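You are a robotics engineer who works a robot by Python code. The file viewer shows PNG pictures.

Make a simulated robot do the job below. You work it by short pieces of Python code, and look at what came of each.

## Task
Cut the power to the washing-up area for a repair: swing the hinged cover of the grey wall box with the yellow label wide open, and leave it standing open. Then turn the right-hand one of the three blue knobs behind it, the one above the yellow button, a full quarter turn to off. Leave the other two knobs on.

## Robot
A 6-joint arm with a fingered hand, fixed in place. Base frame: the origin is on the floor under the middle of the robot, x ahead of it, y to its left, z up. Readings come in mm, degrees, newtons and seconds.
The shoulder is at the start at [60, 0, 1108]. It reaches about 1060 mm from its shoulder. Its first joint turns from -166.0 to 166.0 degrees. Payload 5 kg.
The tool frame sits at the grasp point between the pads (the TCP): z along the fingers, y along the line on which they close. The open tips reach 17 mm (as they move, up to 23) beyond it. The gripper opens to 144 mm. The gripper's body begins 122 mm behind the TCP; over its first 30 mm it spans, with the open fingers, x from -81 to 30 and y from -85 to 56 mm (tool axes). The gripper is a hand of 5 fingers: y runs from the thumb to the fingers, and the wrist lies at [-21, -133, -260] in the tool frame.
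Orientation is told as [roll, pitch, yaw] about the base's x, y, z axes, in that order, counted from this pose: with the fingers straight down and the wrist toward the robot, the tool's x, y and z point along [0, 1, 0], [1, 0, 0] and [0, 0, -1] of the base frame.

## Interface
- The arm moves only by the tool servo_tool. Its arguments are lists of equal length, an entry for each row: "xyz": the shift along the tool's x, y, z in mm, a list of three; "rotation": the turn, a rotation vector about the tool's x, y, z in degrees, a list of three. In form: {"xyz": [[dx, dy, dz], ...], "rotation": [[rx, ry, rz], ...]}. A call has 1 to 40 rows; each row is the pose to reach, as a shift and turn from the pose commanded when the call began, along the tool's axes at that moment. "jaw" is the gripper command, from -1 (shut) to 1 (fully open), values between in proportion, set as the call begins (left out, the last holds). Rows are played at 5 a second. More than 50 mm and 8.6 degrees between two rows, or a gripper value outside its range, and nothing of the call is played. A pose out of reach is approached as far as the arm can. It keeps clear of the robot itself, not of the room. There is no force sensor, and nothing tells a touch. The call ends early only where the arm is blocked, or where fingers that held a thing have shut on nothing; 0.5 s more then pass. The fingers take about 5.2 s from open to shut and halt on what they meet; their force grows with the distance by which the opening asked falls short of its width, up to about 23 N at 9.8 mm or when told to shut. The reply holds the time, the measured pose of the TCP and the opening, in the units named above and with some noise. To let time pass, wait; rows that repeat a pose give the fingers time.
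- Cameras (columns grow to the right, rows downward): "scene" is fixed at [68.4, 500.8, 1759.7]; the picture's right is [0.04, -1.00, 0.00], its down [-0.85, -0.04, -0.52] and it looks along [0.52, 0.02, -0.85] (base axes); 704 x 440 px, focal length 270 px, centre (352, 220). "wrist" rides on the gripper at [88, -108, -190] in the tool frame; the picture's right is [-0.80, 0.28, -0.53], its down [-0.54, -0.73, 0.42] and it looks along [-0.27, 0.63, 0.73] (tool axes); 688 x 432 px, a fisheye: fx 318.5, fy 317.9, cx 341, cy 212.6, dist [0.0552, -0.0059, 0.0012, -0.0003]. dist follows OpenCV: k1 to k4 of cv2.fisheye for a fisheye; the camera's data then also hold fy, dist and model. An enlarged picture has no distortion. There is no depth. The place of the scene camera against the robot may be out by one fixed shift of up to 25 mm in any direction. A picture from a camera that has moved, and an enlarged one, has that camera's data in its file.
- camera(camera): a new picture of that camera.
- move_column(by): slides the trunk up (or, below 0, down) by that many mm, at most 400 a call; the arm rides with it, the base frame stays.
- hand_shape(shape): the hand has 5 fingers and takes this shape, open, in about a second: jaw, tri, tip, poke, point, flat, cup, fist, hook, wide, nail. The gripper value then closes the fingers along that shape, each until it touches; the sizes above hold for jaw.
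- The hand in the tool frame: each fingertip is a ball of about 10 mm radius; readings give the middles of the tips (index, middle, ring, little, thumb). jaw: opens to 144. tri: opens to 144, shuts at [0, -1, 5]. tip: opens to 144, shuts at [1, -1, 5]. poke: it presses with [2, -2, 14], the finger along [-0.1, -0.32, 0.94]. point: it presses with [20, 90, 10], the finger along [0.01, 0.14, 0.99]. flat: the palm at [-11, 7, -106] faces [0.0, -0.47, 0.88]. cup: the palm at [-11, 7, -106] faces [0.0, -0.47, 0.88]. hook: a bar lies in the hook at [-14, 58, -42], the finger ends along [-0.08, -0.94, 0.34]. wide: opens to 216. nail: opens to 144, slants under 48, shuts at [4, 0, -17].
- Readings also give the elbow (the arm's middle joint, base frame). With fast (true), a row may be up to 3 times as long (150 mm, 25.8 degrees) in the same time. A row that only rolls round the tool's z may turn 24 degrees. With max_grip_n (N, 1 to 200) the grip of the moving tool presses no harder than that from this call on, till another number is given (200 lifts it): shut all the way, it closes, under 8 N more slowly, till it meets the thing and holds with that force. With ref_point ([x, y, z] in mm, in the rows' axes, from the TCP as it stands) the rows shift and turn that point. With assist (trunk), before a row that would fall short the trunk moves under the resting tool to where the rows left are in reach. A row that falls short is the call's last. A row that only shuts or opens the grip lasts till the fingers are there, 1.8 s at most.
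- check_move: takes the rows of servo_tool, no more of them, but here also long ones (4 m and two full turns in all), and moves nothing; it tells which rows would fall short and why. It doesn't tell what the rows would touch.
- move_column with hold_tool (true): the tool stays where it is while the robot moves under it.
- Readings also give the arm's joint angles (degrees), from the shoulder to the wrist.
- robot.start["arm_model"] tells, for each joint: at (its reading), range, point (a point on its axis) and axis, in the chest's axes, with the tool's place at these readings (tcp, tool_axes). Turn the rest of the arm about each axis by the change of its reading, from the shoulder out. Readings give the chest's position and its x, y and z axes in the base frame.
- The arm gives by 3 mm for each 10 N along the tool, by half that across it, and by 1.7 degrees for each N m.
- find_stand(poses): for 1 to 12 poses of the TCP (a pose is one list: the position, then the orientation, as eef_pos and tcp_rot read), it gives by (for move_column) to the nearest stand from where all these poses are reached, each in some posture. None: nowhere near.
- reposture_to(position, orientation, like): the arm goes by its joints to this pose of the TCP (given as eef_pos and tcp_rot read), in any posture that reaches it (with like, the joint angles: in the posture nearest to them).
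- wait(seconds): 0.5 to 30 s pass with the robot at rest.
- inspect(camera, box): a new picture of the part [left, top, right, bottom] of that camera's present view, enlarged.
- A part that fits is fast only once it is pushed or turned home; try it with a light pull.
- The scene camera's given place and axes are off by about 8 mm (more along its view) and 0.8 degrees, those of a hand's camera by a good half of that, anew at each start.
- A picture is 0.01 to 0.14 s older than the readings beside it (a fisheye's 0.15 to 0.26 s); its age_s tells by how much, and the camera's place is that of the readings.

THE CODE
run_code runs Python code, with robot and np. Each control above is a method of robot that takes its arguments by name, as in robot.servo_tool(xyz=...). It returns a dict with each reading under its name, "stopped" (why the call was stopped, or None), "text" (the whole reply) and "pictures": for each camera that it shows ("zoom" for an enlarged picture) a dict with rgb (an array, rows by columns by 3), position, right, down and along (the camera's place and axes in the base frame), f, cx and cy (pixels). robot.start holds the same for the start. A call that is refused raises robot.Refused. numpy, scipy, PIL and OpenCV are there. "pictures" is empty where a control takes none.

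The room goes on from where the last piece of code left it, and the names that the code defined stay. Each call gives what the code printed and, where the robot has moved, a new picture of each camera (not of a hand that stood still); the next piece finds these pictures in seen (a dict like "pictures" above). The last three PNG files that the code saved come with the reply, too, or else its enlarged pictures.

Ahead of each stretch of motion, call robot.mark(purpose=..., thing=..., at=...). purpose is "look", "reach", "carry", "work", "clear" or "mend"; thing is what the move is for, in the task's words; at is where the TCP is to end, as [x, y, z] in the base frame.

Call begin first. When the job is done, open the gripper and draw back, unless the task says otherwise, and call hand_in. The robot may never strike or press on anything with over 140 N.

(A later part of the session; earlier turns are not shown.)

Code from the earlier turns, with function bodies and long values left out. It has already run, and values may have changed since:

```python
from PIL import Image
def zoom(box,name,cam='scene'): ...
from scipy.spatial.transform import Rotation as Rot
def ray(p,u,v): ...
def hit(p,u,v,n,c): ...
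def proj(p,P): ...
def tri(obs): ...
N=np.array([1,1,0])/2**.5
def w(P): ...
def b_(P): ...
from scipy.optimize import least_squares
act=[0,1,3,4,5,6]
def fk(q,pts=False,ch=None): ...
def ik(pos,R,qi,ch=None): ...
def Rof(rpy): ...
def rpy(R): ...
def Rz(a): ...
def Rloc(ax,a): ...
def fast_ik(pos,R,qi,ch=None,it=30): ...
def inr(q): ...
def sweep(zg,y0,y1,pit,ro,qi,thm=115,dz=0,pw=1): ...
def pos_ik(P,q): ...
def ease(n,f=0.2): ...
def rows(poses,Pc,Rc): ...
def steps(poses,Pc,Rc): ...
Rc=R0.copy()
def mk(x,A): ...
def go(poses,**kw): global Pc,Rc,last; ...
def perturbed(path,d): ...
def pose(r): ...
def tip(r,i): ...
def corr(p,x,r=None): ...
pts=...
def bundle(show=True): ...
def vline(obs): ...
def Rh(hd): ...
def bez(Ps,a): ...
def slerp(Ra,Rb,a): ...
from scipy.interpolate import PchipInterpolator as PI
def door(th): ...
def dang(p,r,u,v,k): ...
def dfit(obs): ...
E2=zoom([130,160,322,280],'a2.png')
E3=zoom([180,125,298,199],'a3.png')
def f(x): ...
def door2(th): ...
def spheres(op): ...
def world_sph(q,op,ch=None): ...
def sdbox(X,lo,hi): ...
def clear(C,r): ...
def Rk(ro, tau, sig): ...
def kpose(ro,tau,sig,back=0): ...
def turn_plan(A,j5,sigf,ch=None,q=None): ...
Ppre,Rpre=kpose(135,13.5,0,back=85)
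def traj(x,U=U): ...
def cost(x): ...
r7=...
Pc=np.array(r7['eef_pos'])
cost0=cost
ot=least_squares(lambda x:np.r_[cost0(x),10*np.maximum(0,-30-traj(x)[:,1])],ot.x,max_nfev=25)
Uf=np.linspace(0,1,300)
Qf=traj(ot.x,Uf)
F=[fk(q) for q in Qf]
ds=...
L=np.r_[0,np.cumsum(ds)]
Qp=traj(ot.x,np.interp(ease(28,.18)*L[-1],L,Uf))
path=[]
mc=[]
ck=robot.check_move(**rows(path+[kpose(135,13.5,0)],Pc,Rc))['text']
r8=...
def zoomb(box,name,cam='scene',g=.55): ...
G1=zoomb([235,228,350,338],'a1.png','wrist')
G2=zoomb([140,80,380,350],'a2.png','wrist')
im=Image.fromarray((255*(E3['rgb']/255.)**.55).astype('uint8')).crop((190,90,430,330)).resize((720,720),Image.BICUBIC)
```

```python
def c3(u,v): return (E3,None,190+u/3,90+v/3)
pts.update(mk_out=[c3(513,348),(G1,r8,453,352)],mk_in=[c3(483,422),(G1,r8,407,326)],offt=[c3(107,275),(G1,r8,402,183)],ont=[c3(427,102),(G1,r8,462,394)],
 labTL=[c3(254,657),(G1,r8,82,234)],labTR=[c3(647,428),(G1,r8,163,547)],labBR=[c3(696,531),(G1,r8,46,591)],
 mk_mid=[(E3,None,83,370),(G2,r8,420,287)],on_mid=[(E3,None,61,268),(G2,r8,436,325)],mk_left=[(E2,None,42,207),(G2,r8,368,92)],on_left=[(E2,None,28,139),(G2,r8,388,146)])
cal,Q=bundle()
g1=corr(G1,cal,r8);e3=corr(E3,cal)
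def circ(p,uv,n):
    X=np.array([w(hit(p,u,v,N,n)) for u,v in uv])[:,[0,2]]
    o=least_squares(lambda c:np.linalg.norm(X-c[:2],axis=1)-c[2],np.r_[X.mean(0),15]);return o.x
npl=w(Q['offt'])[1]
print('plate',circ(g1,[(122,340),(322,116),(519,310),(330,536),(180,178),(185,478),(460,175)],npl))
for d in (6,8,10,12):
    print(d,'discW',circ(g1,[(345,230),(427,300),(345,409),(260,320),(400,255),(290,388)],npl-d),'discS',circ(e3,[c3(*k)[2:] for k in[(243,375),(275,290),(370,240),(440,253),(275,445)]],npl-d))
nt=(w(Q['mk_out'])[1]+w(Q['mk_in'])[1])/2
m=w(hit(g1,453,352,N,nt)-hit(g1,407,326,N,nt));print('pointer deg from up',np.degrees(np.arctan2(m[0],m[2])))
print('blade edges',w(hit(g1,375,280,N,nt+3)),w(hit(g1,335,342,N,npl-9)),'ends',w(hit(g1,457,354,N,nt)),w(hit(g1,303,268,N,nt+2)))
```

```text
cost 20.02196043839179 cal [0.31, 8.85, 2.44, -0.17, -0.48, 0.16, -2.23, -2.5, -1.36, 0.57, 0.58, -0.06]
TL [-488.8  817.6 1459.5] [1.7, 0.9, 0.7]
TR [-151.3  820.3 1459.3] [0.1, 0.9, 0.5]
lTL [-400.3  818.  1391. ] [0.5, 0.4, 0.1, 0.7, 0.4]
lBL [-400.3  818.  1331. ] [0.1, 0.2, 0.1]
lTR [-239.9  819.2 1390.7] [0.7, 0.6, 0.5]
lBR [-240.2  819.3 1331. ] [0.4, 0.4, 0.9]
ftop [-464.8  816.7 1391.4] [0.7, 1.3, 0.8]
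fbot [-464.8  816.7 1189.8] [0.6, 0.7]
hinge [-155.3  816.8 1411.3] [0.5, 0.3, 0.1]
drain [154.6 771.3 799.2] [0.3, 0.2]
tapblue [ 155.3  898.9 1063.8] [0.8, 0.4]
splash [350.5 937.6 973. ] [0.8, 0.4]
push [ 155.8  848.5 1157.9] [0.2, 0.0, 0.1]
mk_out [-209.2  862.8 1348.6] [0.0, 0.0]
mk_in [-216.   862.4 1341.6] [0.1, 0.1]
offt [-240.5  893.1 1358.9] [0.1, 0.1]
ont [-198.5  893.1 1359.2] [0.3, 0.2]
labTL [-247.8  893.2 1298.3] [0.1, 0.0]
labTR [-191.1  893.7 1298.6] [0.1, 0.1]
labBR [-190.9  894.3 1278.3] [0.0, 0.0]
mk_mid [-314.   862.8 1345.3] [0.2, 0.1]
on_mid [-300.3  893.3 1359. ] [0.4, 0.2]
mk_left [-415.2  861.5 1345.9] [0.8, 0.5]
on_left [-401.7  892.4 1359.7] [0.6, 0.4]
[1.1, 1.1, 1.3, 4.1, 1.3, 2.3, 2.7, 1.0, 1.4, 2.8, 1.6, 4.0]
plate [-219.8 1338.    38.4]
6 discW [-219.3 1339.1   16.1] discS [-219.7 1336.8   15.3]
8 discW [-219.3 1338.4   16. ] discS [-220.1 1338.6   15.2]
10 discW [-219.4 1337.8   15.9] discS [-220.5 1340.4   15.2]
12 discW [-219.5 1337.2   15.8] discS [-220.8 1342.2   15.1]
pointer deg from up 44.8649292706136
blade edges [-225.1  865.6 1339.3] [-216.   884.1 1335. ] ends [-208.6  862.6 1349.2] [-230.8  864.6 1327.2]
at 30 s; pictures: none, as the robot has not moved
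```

```python
K=b_([-219.7,870.5,1338.3]);gp=np.array([1,-0.5,5.])
Pc=np.array(r8['eef_pos'])
q8=np.array(r8['joint angles']);print('model off',w(fk(q8)[0]-Pc),np.degrees(Rot.from_matrix(fk(q8)[1]@Rc.T).as_rotvec()))
sigf=PI([0,40,70,90,105],[0,1,6,10,11])
A=[2,6,12,19,26,33,40,47,54,61,68,75,81,86,90,93,95]
tp=turn_plan([0]+A,lambda a:16-0.62*a,sigf)
for a,tau,sg,q in tp:
    C,rr=world_sph(q,10);dd,dh,db=clear(C,rr);print(a,round(tau,1),round(sg,1),q[act],'door',dd.min().round(),dd.argmin())
tau0=tp[0][1]
app=[kpose(135,tau0,0,back=b) for b in(78,64,48,33,20,10,4,0)]
for d in (-1.2,-.9,-.6,-.3,0,.3,.6,.9,1.2):
    turn=[kpose(135+a,tau+d*min(1,a/40),sg) for a,tau,sg,q in tp[1:]]
    print(d,robot.check_move(**rows(app+turn,Pc,Rc))['text'].split('\n')[0][:170])
```

```text
model off [ 1.9 -2.2  2.2] [ 0.4  0.  -0.1]
0 13.4 0.0 [-65.2  23.7  87.2  16.  -43.5 -40.8] door 28.0 48
2 13.4 0.0 [-65.1  23.6  87.1  14.8 -42.5 -42.2] door 27.0 48
6 13.4 0.0 [-64.9  23.3  86.8  12.3 -40.3 -44.9] door 25.0 48
12 13.4 0.1 [-64.7  22.8  86.4   8.6 -36.8 -48.9] door 23.0 48
19 13.5 0.2 [-64.5  22.4  85.7   4.2 -32.5 -53.6] door 22.0 48
26 13.5 0.5 [-64.5  22.   84.8  -0.1 -27.9 -58.2] door 21.0 48
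33 13.6 0.7 [-64.5  21.7  83.8  -4.5 -23.2 -62.7] door 22.0 48
40 13.7 1.0 [-64.7  21.6  82.6  -8.8 -18.3 -67.2] door 23.0 48
47 13.8 1.6 [-65.1  21.6  81.1 -13.1 -12.7 -71.7] door 26.0 26
54 14.1 2.8 [-65.6  21.8  79.1 -17.5  -6.2 -76.3] door 26.0 26
61 14.2 4.2 [-66.4  22.2  76.6 -21.8   0.7 -80.9] door 25.0 44
68 14.3 5.6 [-67.3  23.   73.9 -26.2   7.6 -85.5] door 22.0 44
75 14.3 7.0 [-68.3  24.   71.  -30.5  14.5 -90.1] door 21.0 44
81 14.2 8.4 [-69.2  25.2  68.2 -34.2  20.7 -94.2] door 22.0 44
86 14.0 9.5 [-70.   26.2  65.9 -37.3  25.6 -97.6] door 23.0 44
90 13.8 10.0 [ -70.6   27.1   64.3  -39.8   29.  -100.4] door 24.0 44
93 13.6 10.3 [ -71.    27.7   63.2  -41.7   31.4 -102.4] door 25.0 44
95 13.5 10.5 [ -71.3   28.1   62.5  -42.9   32.9 -103.7] door 26.0 44
-1.2 would fall short: row 19, 20, 21, 22, 23, 24, 25 (row 19: the arm can't take that pose from this posture; short by 1.0 mm and 8.0 degrees; another posture of the arm reac
-0.9 would fall short: row 19, 20, 21, 22, 23, 24, 25 (row 19: the arm can't take that pose from this posture; short by 1.0 mm and 8.0 degrees; another posture of the arm reac
-0.6 would fall short: row 19, 20, 21, 22, 23, 24, 25 (row 19: the arm can't take that pose from this posture; short by 1.0 mm and 8.0 degrees; another posture of the arm reac
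-0.3 every row is in reach
0 every row is in reach
0.3 every row is in reach
0.6 would fall short: row 19, 20, 21, 22, 23, 24 (row 19: the arm can't take that pose from this posture; short by 1.0 mm and 8.0 degrees; another posture of the arm reaches 
0.9 would fall short: row 19, 20, 21, 22, 23, 24, 25 (row 19: the arm can't take that pose from this posture; short by 1.0 mm and 9.0 degrees; another posture of the arm reac
1.2 would fall short: row 19, 20, 21, 22, 23, 24, 25 (row 19: the arm can't take that pose from this posture; short by 1.0 mm and 9.0 degrees; another posture of the arm reac
at 30 s; pictures: scene, wrist
```

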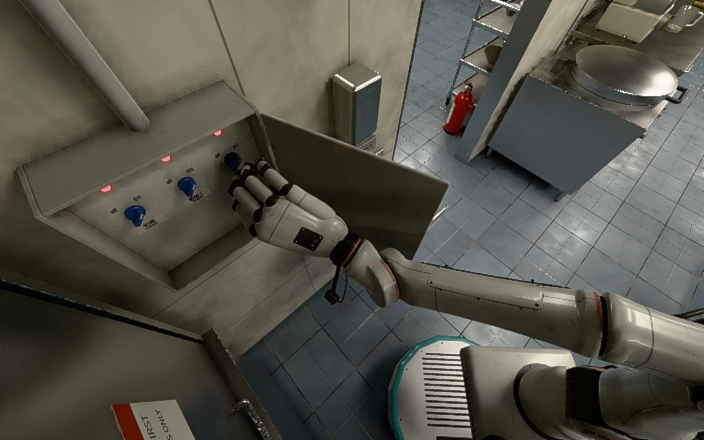

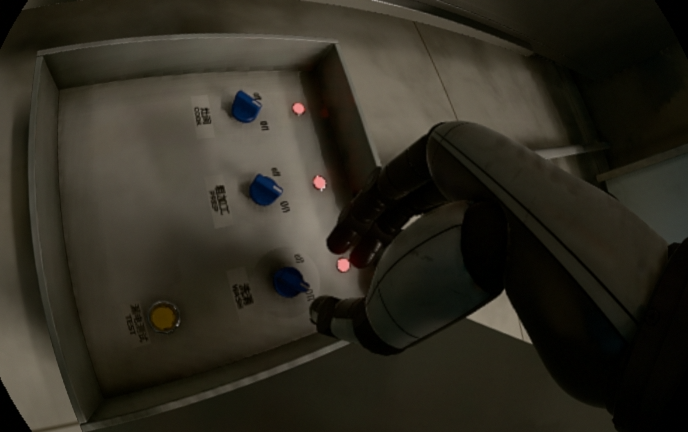

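```python
robot.mark(purpose='reach',thing='right-hand blue knob',at=app[-1][0].tolist())
r9=go(app)
G3=zoomb([270,215,400,340],'a1.png','wrist')
G4=zoomb([190,130,350,230],'a2.png')
print([w(tip(r9,i))-w(K) for i in range(5)])
print(proj(corr(G3,cal,r9),np.array([Q['mk_out'],Q['mk_in'],Q['offt'],Q['labTL'],tip(r9,0),tip(r9,1),tip(r9,4)])))
```

```text
t: 31.6
eef_pos: [457.7, 767.2, 1341.6]
tcp_rot: [-76.8, -43.5, 116.2]
opening: 34.3
shape: jaw
fingertips: [[7.8, 27.4, 6.7], [-15.7, 26.8, 5.4], [-38.3, 28.2, 0.5], [-60.4, 30.9, -17.6], [0.3, -29.0, 4.5]]
joint angles: [-65.1, 23.2, 0.0, 87.8, 16.1, -43.7, -40.6]
elbow: [134.6, 156.6, 1416.6]
joints allow a turn about the tool's z of: [130.0, -30.0]
trunk travel left (down, up): [-517.0, 73.0]
chest position: [0.8, 2.4, 1107.9]
chest axes: [[1.0, 0.0, -0.0004], [0.0, 1.0, -0.0021], [0.0004, 0.0021, 1.0]]
stopped None cmd [-220.2  865.8 1340.2] meas [-218.8  866.1 1341.6] rot err [-0.   0.1 -0.1]
[array([-22.4,   8.6,  15.5]), array([-5.5,  7.2, 31.9]), array([ 8.7,  2.7, 49.7]), array([ 19.5, -14.2,  70.1]), array([ 21.3,  -6.8, -17.6])]
[[452.5 356.2]
 [400.4 324.2]
 [363.2 164.3]
 [  5.5 215.3]
 [371.3 149.4]
 [490.1 223.7]
 [304.3 493.6]]
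at 32 s; pictures: scene, wrist, a1.png, a2.png
```

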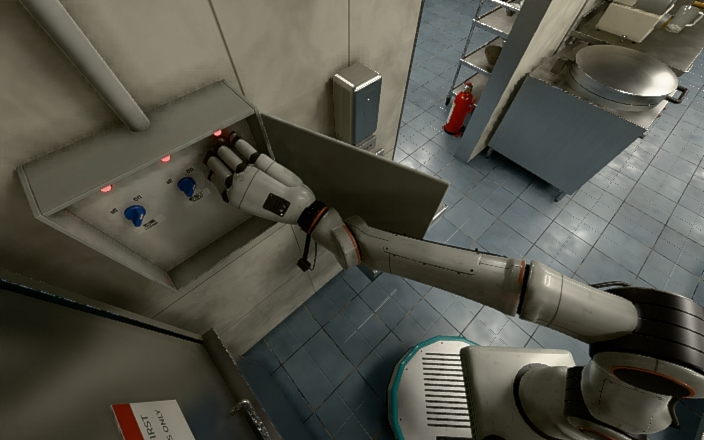

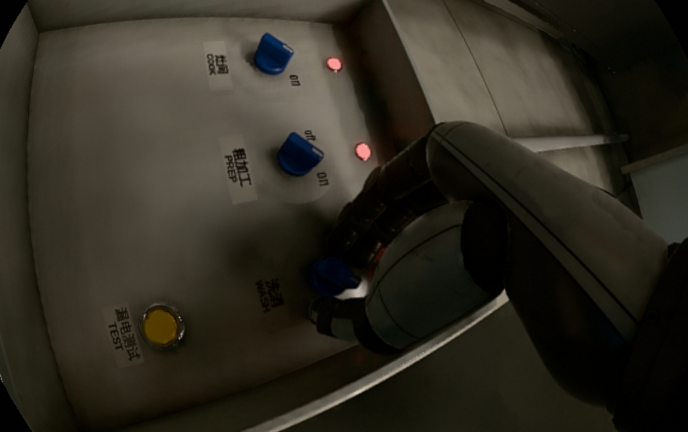

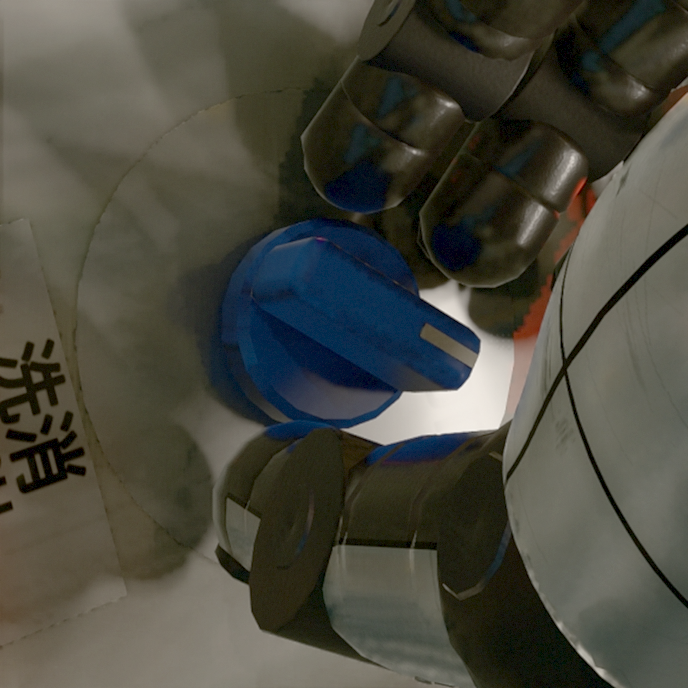

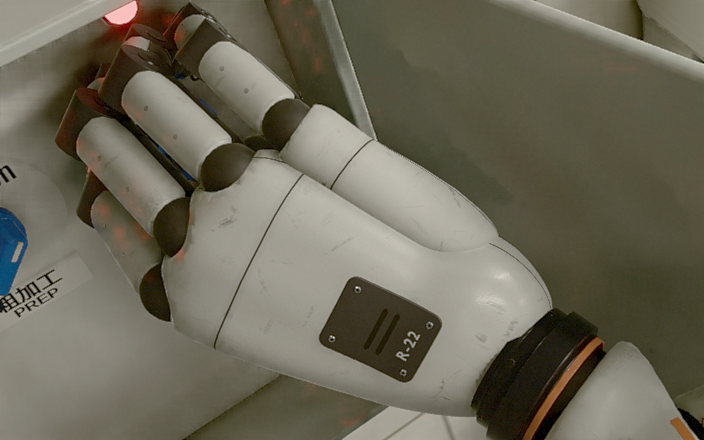

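```python
G5=zoomb([190,20,400,230],'a1.png','wrist')
for k in range(4):
    rr_=robot.camera(camera='wrist');print(w(rr_['eef_pos']) if 'eef_pos' in rr_ else None,w(rr_['pictures']['wrist']['position']),rr_['pictures']['wrist']['along']*1000)
print(w(G3['position']),w(G5['position']))
```

```text
None [-237.5  655.1 1235.1] [522.2 691.  499.8]
None [-237.5  655.1 1235.1] [522.2 691.  499.8]
None [-237.5  655.1 1235.1] [522.2 691.  499.8]
None [-237.5  655.1 1235.1] [522.2 691.  499.8]
[-237.5  655.1 1235.1] [-237.5  655.1 1235.1]
at 32 s; pictures: a1.png
```

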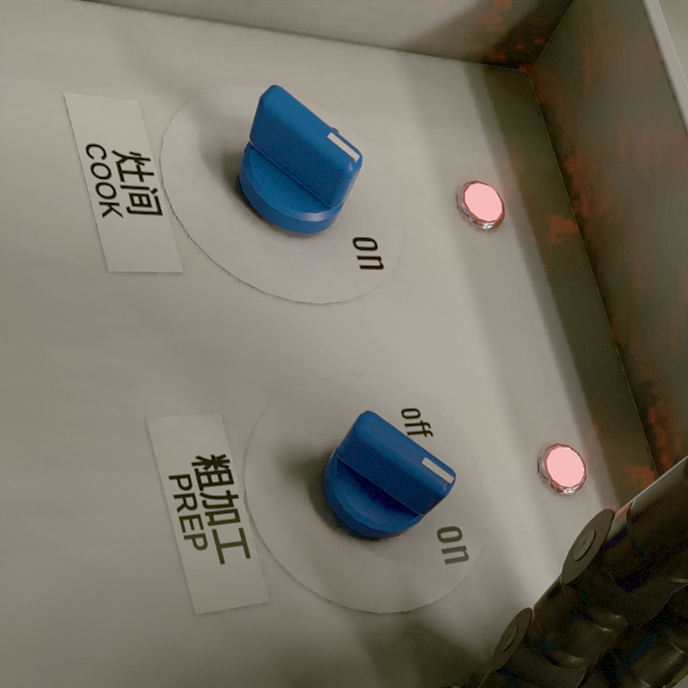

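```python
ob=[(G3,476,359,'mk_out'),(G3,423,331,'mk_in'),(G3,30,219,'labTL'),(G3,127,597,'labTR'),(G5,438,470,'mk_mid'),(G5,453,545,'on_mid'),(G5,344,147,'mk_left'),(G5,368,253,'on_left')]
def pnp(ob,r):
    def f(x):
        E=[]
        for p,u,v,k in ob:
            o,d=ray(corr(p,cal,r),u,v);E.append(np.cross(d,Q[k]+x-o))
        return np.concatenate(E)
    o=least_squares(f,np.zeros(3));print('shift',w(o.x),np.linalg.norm(o.fun.reshape(-1,3),axis=1));return o.x
sh=pnp(ob,r9)
P,R=pose(r9);print('K in tool',R.T@(K+sh-P),'true tcp',w(P-sh))
```

```text
shift [ 1.5 -2.7  2.1] [0.3 0.3 0.6 0.3 0.1 0.4 0.7 0.5]
K in tool [ 0.4 -0.9  1.9] true tcp [-220.4  868.8 1339.5]
at 32 s; pictures: none, as the robot has not moved
```

```python
# knob centre in the commanded frame
K=Pc+Rc@(R.T@(K+sh-P))+N*0.5
print(w(K))
Pk,Rkk=kpose(135,tau0,0)
robot.mark(purpose='reach',thing='right-hand blue knob',at=Pk.tolist())
r10=go([(Pk,Rkk)]*5,jaw=-1)
G3=zoomb([270,215,400,340],'a1.png','wrist')
print([w(Pc+Rc@np.array(t))-w(K) for t in r10['fingertips']])
```

```text
[-219.5  867.9 1339. ]
t: 33.0
eef_pos: [456.2, 765.2, 1343.9]
tcp_rot: [-76.9, -43.6, 116.3]
opening: 13.3
shape: jaw
fingertips: [[10.0, 21.9, 4.2], [-15.9, 17.2, 5.8], [-39.4, 15.3, 0.4], [-60.2, 16.9, -16.6], [1.1, -12.8, 3.9]]
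joint angles: [-65.1, 22.7, 0.0, 88.4, 16.2, -44.1, -40.5]
elbow: [132.2, 160.3, 1418.9]
joints allow a turn about the tool's z of: [130.0, -30.0]
trunk travel left (down, up): [-517.0, 73.0]
chest position: [0.8, 2.3, 1107.9]
chest axes: [[1.0, -0.0001, -0.0004], [0.0001, 1.0, -0.002], [0.0004, 0.002, 1.0]]
stopped None cmd [-219.9  863.2 1340.8] meas [-218.5  863.7 1343.9] rot err [ 0.1  0.1 -0.1]
[array([-21.9,   4.4,   9.2]), array([-0.1,  4.9, 24. ]), array([16.9, -0.8, 40.2]), array([ 27.8, -17. ,  58.8]), array([ 8.2, -3.9, -8.4])]
at 33 s; pictures: scene, wrist, a1.png
```

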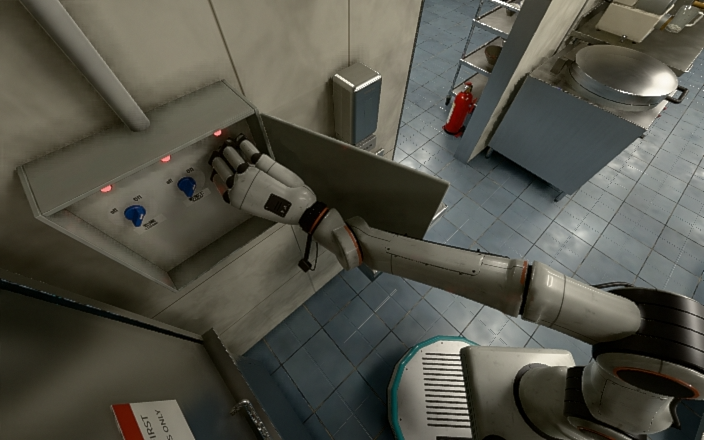

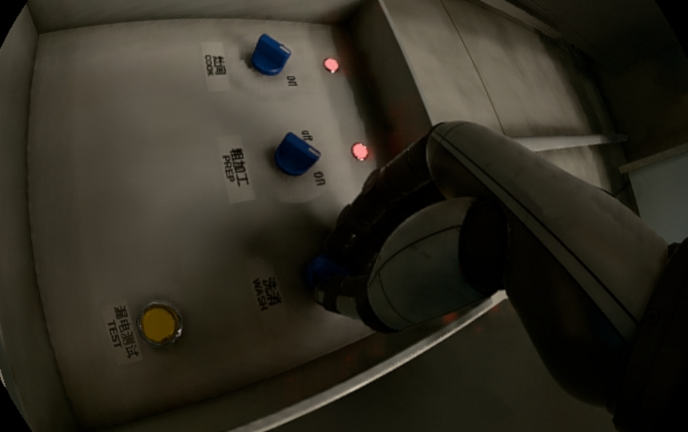

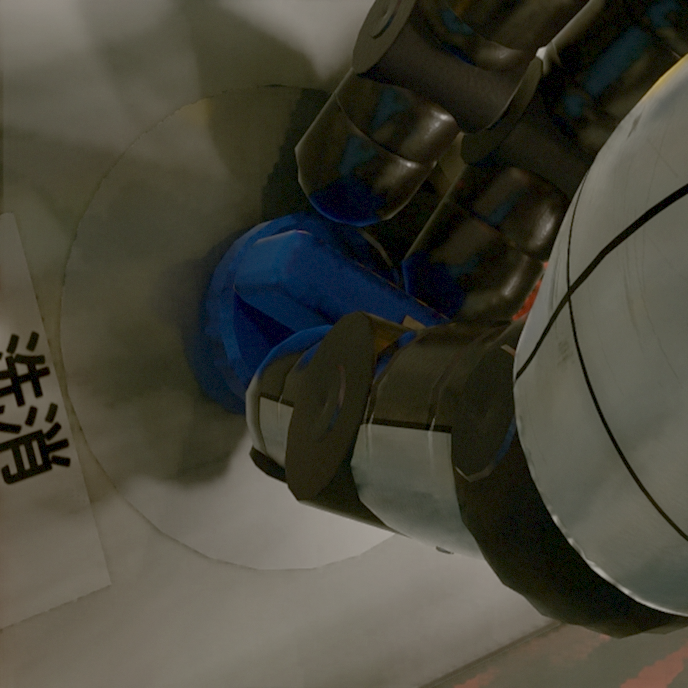

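```python
K=K-N*4.0
Pk,Rkk=kpose(135,tau0-1,0)
robot.mark(purpose='reach',thing='right-hand blue knob',at=Pk.tolist())
r11=go([(Pk,Rkk)]*2)
G3=zoomb([270,215,400,340],'a1.png','wrist')
print([w(Pc+Rc@np.array(t))-w(K) for t in r11['fingertips']])
```

```text
t: 33.9
eef_pos: [455.8, 763.7, 1341.9]
tcp_rot: [-78.5, -43.6, 118.5]
opening: 10.7
shape: jaw
fingertips: [[8.9, 20.0, 5.1], [-15.9, 17.2, 5.8], [-38.7, 13.9, -0.7], [-60.2, 16.9, -16.6], [0.8, -12.3, 4.3]]
joint angles: [-64.5, 22.6, 0.0, 89.3, 13.7, -46.1, -37.6]
elbow: [133.5, 153.0, 1419.6]
joints allow a turn about the tool's z of: [130.0, -30.0]
trunk travel left (down, up): [-517.0, 73.0]
chest position: [0.9, 2.5, 1107.7]
chest axes: [[1.0, -0.0002, -0.0009], [0.0002, 1.0, -0.0021], [0.0009, 0.0021, 1.0]]
stopped None cmd [-219.9  859.2 1340.8] meas [-217.7  862.3 1341.9] rot err [ 0.1 -0.4  0.3]
[array([-19.7,   4.5,   8.6]), array([-0.2,  4.6, 24.1]), array([17.3, -2.5, 38.9]), array([ 28. , -17.4,  58.6]), array([ 8.2, -3.2, -7.9])]
at 34 s; pictures: scene, wrist, a1.png
```

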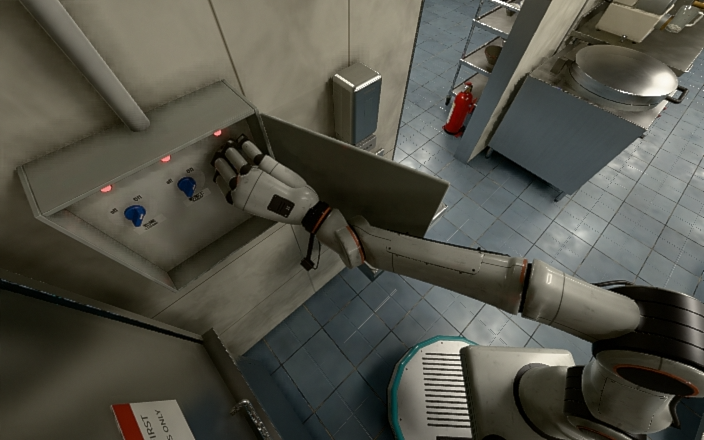

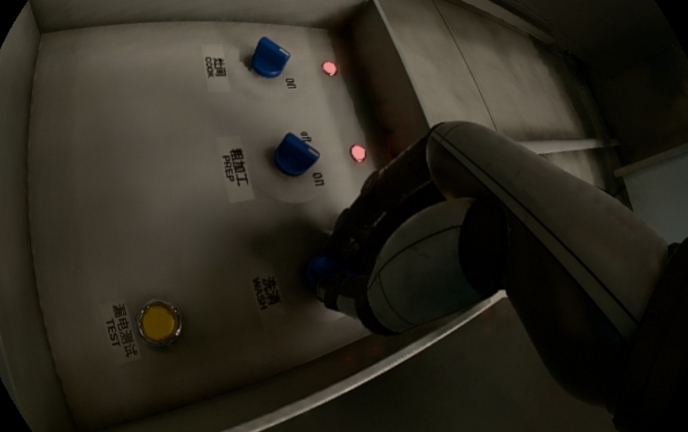

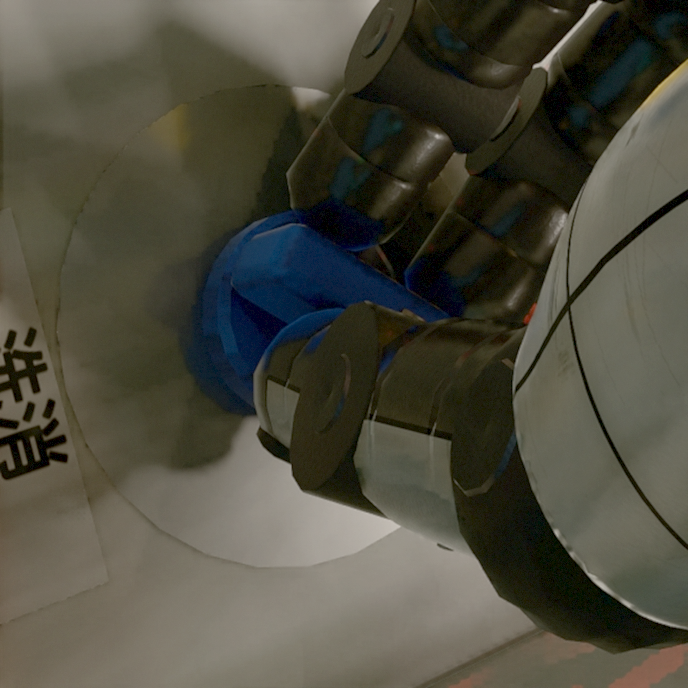

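```python
K=K+N*1.5;gp=np.array([1,1.0,5.])
def turn_rows(d): return [kpose(135+a,tau+d*min(1,a/40)-max(0,1-a/15),sg) for a,tau,sg,q in tp[1:]]
ok=[]
for d in np.arange(-.9,.91,.15):
    t_=robot.check_move(**rows(turn_rows(d),Pc,Rc))['text']
    if t_.startswith('every'):ok.append(d)
print(np.round(ok,2).tolist())
if len(ok)>=3:
    dsel=float(np.median(ok));turn=turn_rows(dsel);print(dsel,steps(turn,Pc,Rc))
    robot.mark(purpose='work',thing='right-hand blue knob',at=turn[-1][0].tolist())
    r12=go(turn)
    G3=zoomb([270,215,400,340],'a1.png','wrist')
    G4=zoomb([180,110,420,260],'a2.png')
```

```text
[-0.45, -0.3, -0.15, 0.0, 0.15, 0.3, 0.45]
1.1102230246251565e-16 (np.float64(1.8441083480421896), np.float64(6.972237116060154))
t: 37.6
eef_pos: [451.2, 767.6, 1345.3]
tcp_rot: [-95.2, 48.1, 115.5]
opening: 10.6
shape: jaw
fingertips: [[8.9, 19.0, 5.5], [-16.6, 16.3, 4.7], [-38.7, 13.9, -0.7], [-60.2, 16.9, -16.6], [3.8, -11.7, 3.6]]
joint angles: [-71.1, 26.2, 0.0, 64.4, -40.5, 31.7, -105.7]
elbow: [122.2, 182.2, 1408.9]
joints allow a turn about the tool's z of: [20.0, -50.0]
trunk travel left (down, up): [-517.0, 73.0]
chest position: [-0.9, 2.5, 1108.0]
chest axes: [[1.0, 0.0001, 0.0001], [-0.0001, 1.0, -0.0023], [-0.0001, 0.0023, 1.0]]
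stopped None cmd [-221.   860.6 1340.1] meas [-223.7  861.8 1345.3] rot err [ 0.1 -0.   1.1]
at 38 s; pictures: scene, wrist, a1.png, a2.png
```

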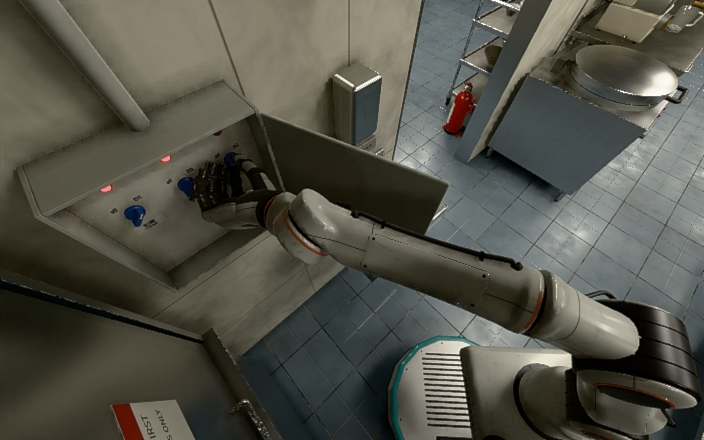

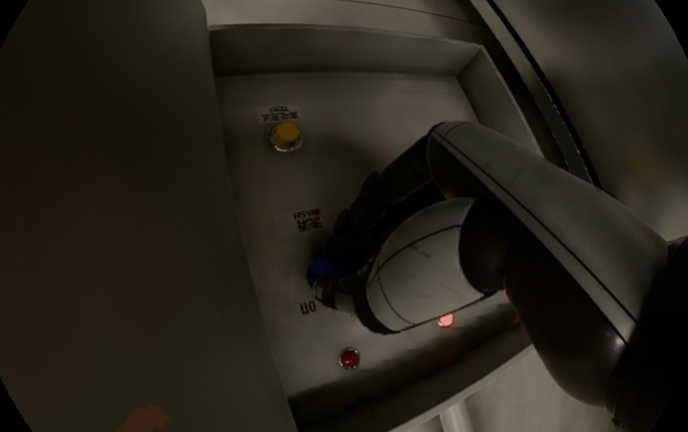

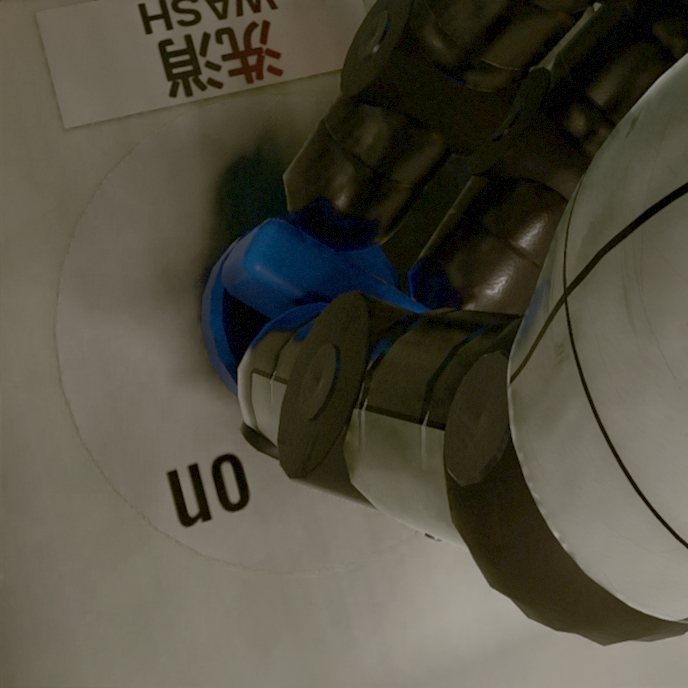

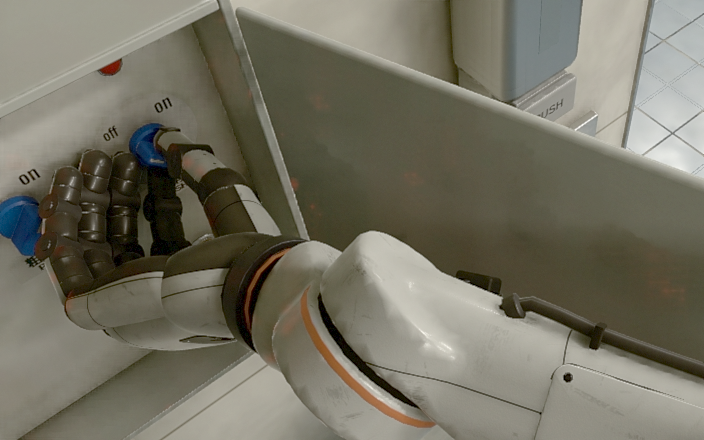

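```python
g=corr(G3,cal,r12)
a=w(hit(g,285,222,N,865));b=w(hit(g,420,305,N,865));m=b-a;print(a,b,np.degrees(np.arctan2(m[0],m[2])))
print(w(hit(g,65,128,N,893.5)),w(Q['labTR']),w(hit(g,208,490,N,893)),w(Q['ont']))
Image.fromarray((255*(G3['rgb']/255.)**.45).astype('uint8')).crop((180,180,460,420)).resize((840,720),Image.BICUBIC).save('a1.png')
C,rr=world_sph(np.array(r12['joint angles']),10);print([d.min() for d in clear(C,rr)])
print(Rc.T@(np.array(r12['eef_pos'])-Pc))
```

```text
[-214.7  865.  1327.1] [-231.7  865.  1344.3] -44.71648356761036
[-191.8  893.5 1299.4] [-191.1  893.7 1298.6] [-199.6  893.  1361.1] [-198.5  893.1 1359.2]
[np.float64(22.27484372064339), np.float64(90.69583394309302), np.float64(5.486489402511552)]
[-5.7 -1.9  0.7]
at 38 s; pictures: a1.png
```

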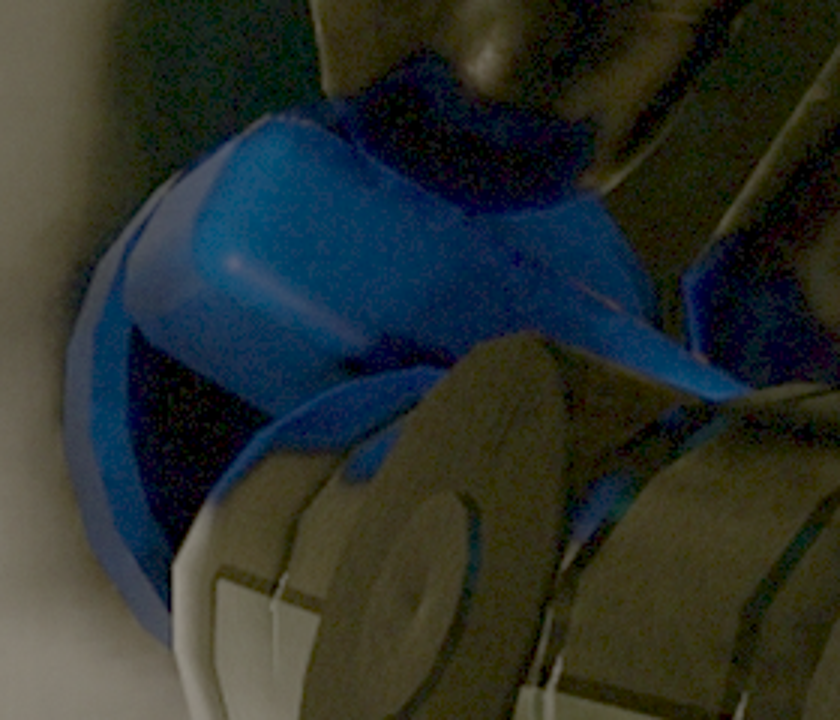

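```python
Ps=Pc+Rc@np.array([-3.5,0,0])
Pe=b_([-265,660,1345])
path=[(Ps,Rc)]*3+[(bez([Ps,Ps-N*100,Pe],a),Rc) for a in (.02,.07,.16,.29,.45,.61,.76,.88,.96,1)]
q=np.array(r12['joint angles'])
for P,R in path[2:]:
    q,e=fast_ik(P,R,q);C,rr=world_sph(q,40);print(w(P),q[act],[d.min().round().item() for d in clear(C,rr)])
ck=robot.check_move(**rows(path,Pc,Rc))['text'];print(ck,steps(path,Pc,Rc))
if ck.startswith('every'):
    robot.mark(purpose='clear',thing='right-hand blue knob',at=Pe.tolist())
    r13=go(path,jaw=-0.4)
    G3=zoomb([190,225,310,335],'a1.png','wrist')
    G4=zoomb([80,110,304,250],'a2.png')
```

```text
[-223.5  861.2 1342.4] [ -71.7   27.4   63.   -43.2   33.4 -103.6] [28.0, 95.0, -1.0]
[-223.6  857.2 1342.4] [ -71.8   26.7   64.   -43.8   33.1 -102.8] [30.0, 96.0, 0.0]
[-223.7  847.2 1342.4] [ -72.3   24.9   66.6  -45.2   32.7 -100.9] [33.0, 100.0, 3.0]
[-224.6  829.2 1342.5] [-73.2  21.9  70.8 -47.9  32.2 -97.6] [37.0, 93.0, 17.0]
[-227.   803.1 1342.6] [-74.7  18.   76.3 -51.7  32.  -93.1] [40.0, 83.0, 38.0]
[-231.9  771.  1342.9] [-76.8  13.6  82.  -56.4  32.7 -87.9] [56.0, 79.0, 65.0]
[-239.   738.8 1343.4] [-79.4   9.7  86.9 -60.9  34.3 -83.4] [74.0, 87.0, 95.0]
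[-247.5  708.5 1343.9] [-82.2   6.4  90.8 -64.8  36.5 -79.8] [92.0, 104.0, 124.0]
[-255.6  684.3 1344.4] [-84.8   4.2  93.4 -67.7  38.7 -77.3] [108.0, 122.0, 147.0]
[-261.7  668.1 1344.8] [-86.6   2.8  94.9 -69.5  40.5 -75.8] [119.0, 135.0, 163.0]
[-265.  660. 1345.] [-87.6   2.2  95.5 -70.4  41.4 -75.2] [125.0, 142.0, 171.0]
every row is in reach
fingertips at the last pose, as now bent (base frame): [[283.0, 662.0, 1326.0], [274.0, 677.0, 1346.0], [261.0, 688.0, 1362.0], [237.0, 695.0, 1372.0], [288.0, 647.0, 1353.0]] (np.float64(32.96700945621077), np.float64(0.0))
t: 40.8
eef_pos: [280.0, 653.8, 1347.8]
tcp_rot: [-95.0, 48.3, 114.6]
opening: 42.3
shape: jaw
fingertips: [[9.8, 32.2, 5.6], [-16.4, 30.8, 5.8], [-39.0, 31.5, 1.4], [-60.3, 35.0, -17.0], [1.0, -32.7, 4.0]]
joint angles: [-87.5, 1.7, 0.0, 95.7, -69.9, 41.4, -75.8]
elbow: [60.5, 49.9, 1459.1]
joints allow a turn about the tool's z of: [10.0, -80.0]
trunk travel left (down, up): [-517.0, 73.0]
chest position: [-1.3, 1.9, 1108.2]
chest axes: [[1.0, 0.0, 0.0003], [0.0, 1.0, -0.0018], [-0.0003, 0.0018, 1.0]]
stopped None cmd [-265.  660. 1345.] meas [-264.3  660.3 1347.8] rot err [-0.2 -0.   0. ]
at 41 s; pictures: scene, wrist, a1.png, a2.png
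```

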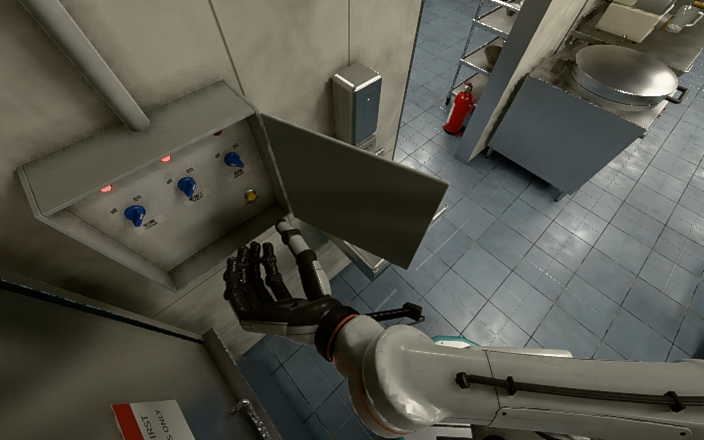

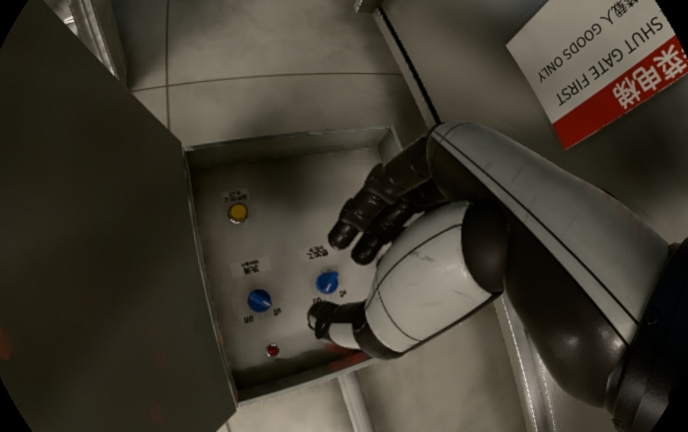

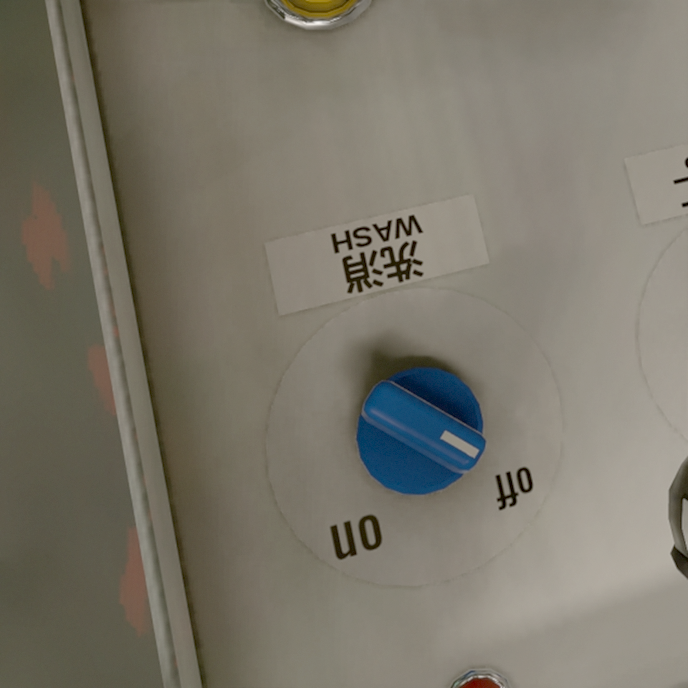

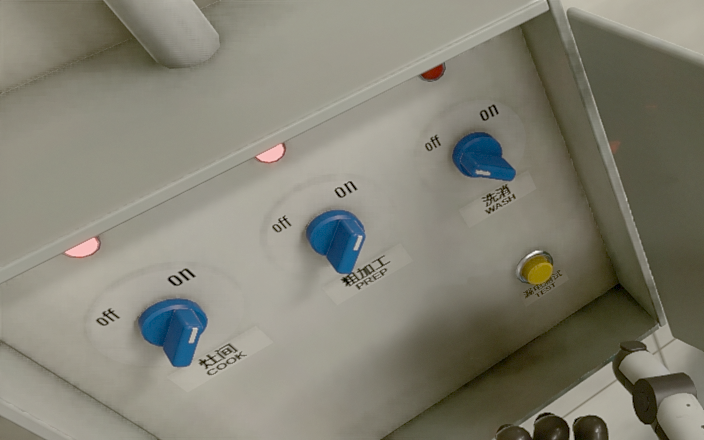

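```python
g=corr(G3,cal,r13)
for (u0,v0,u1,v1) in [(443,435,477,454),(390,381,483,435)]:
    m=w(hit(g,u1,v1,N,863)-hit(g,u0,v0,N,863));print('pointer',np.degrees(np.arctan2(m[0],m[2])))
print('cover',dang(seen['scene'],None,450,183,'TL'))
```

```text
pointer -45.68312841963988
pointer -44.85114716242777
cover [108.5 340.9 340.4]
at 41 s; pictures: none, as the robot has not moved
```

Request:
hand_in()

```text
Handed in.
```

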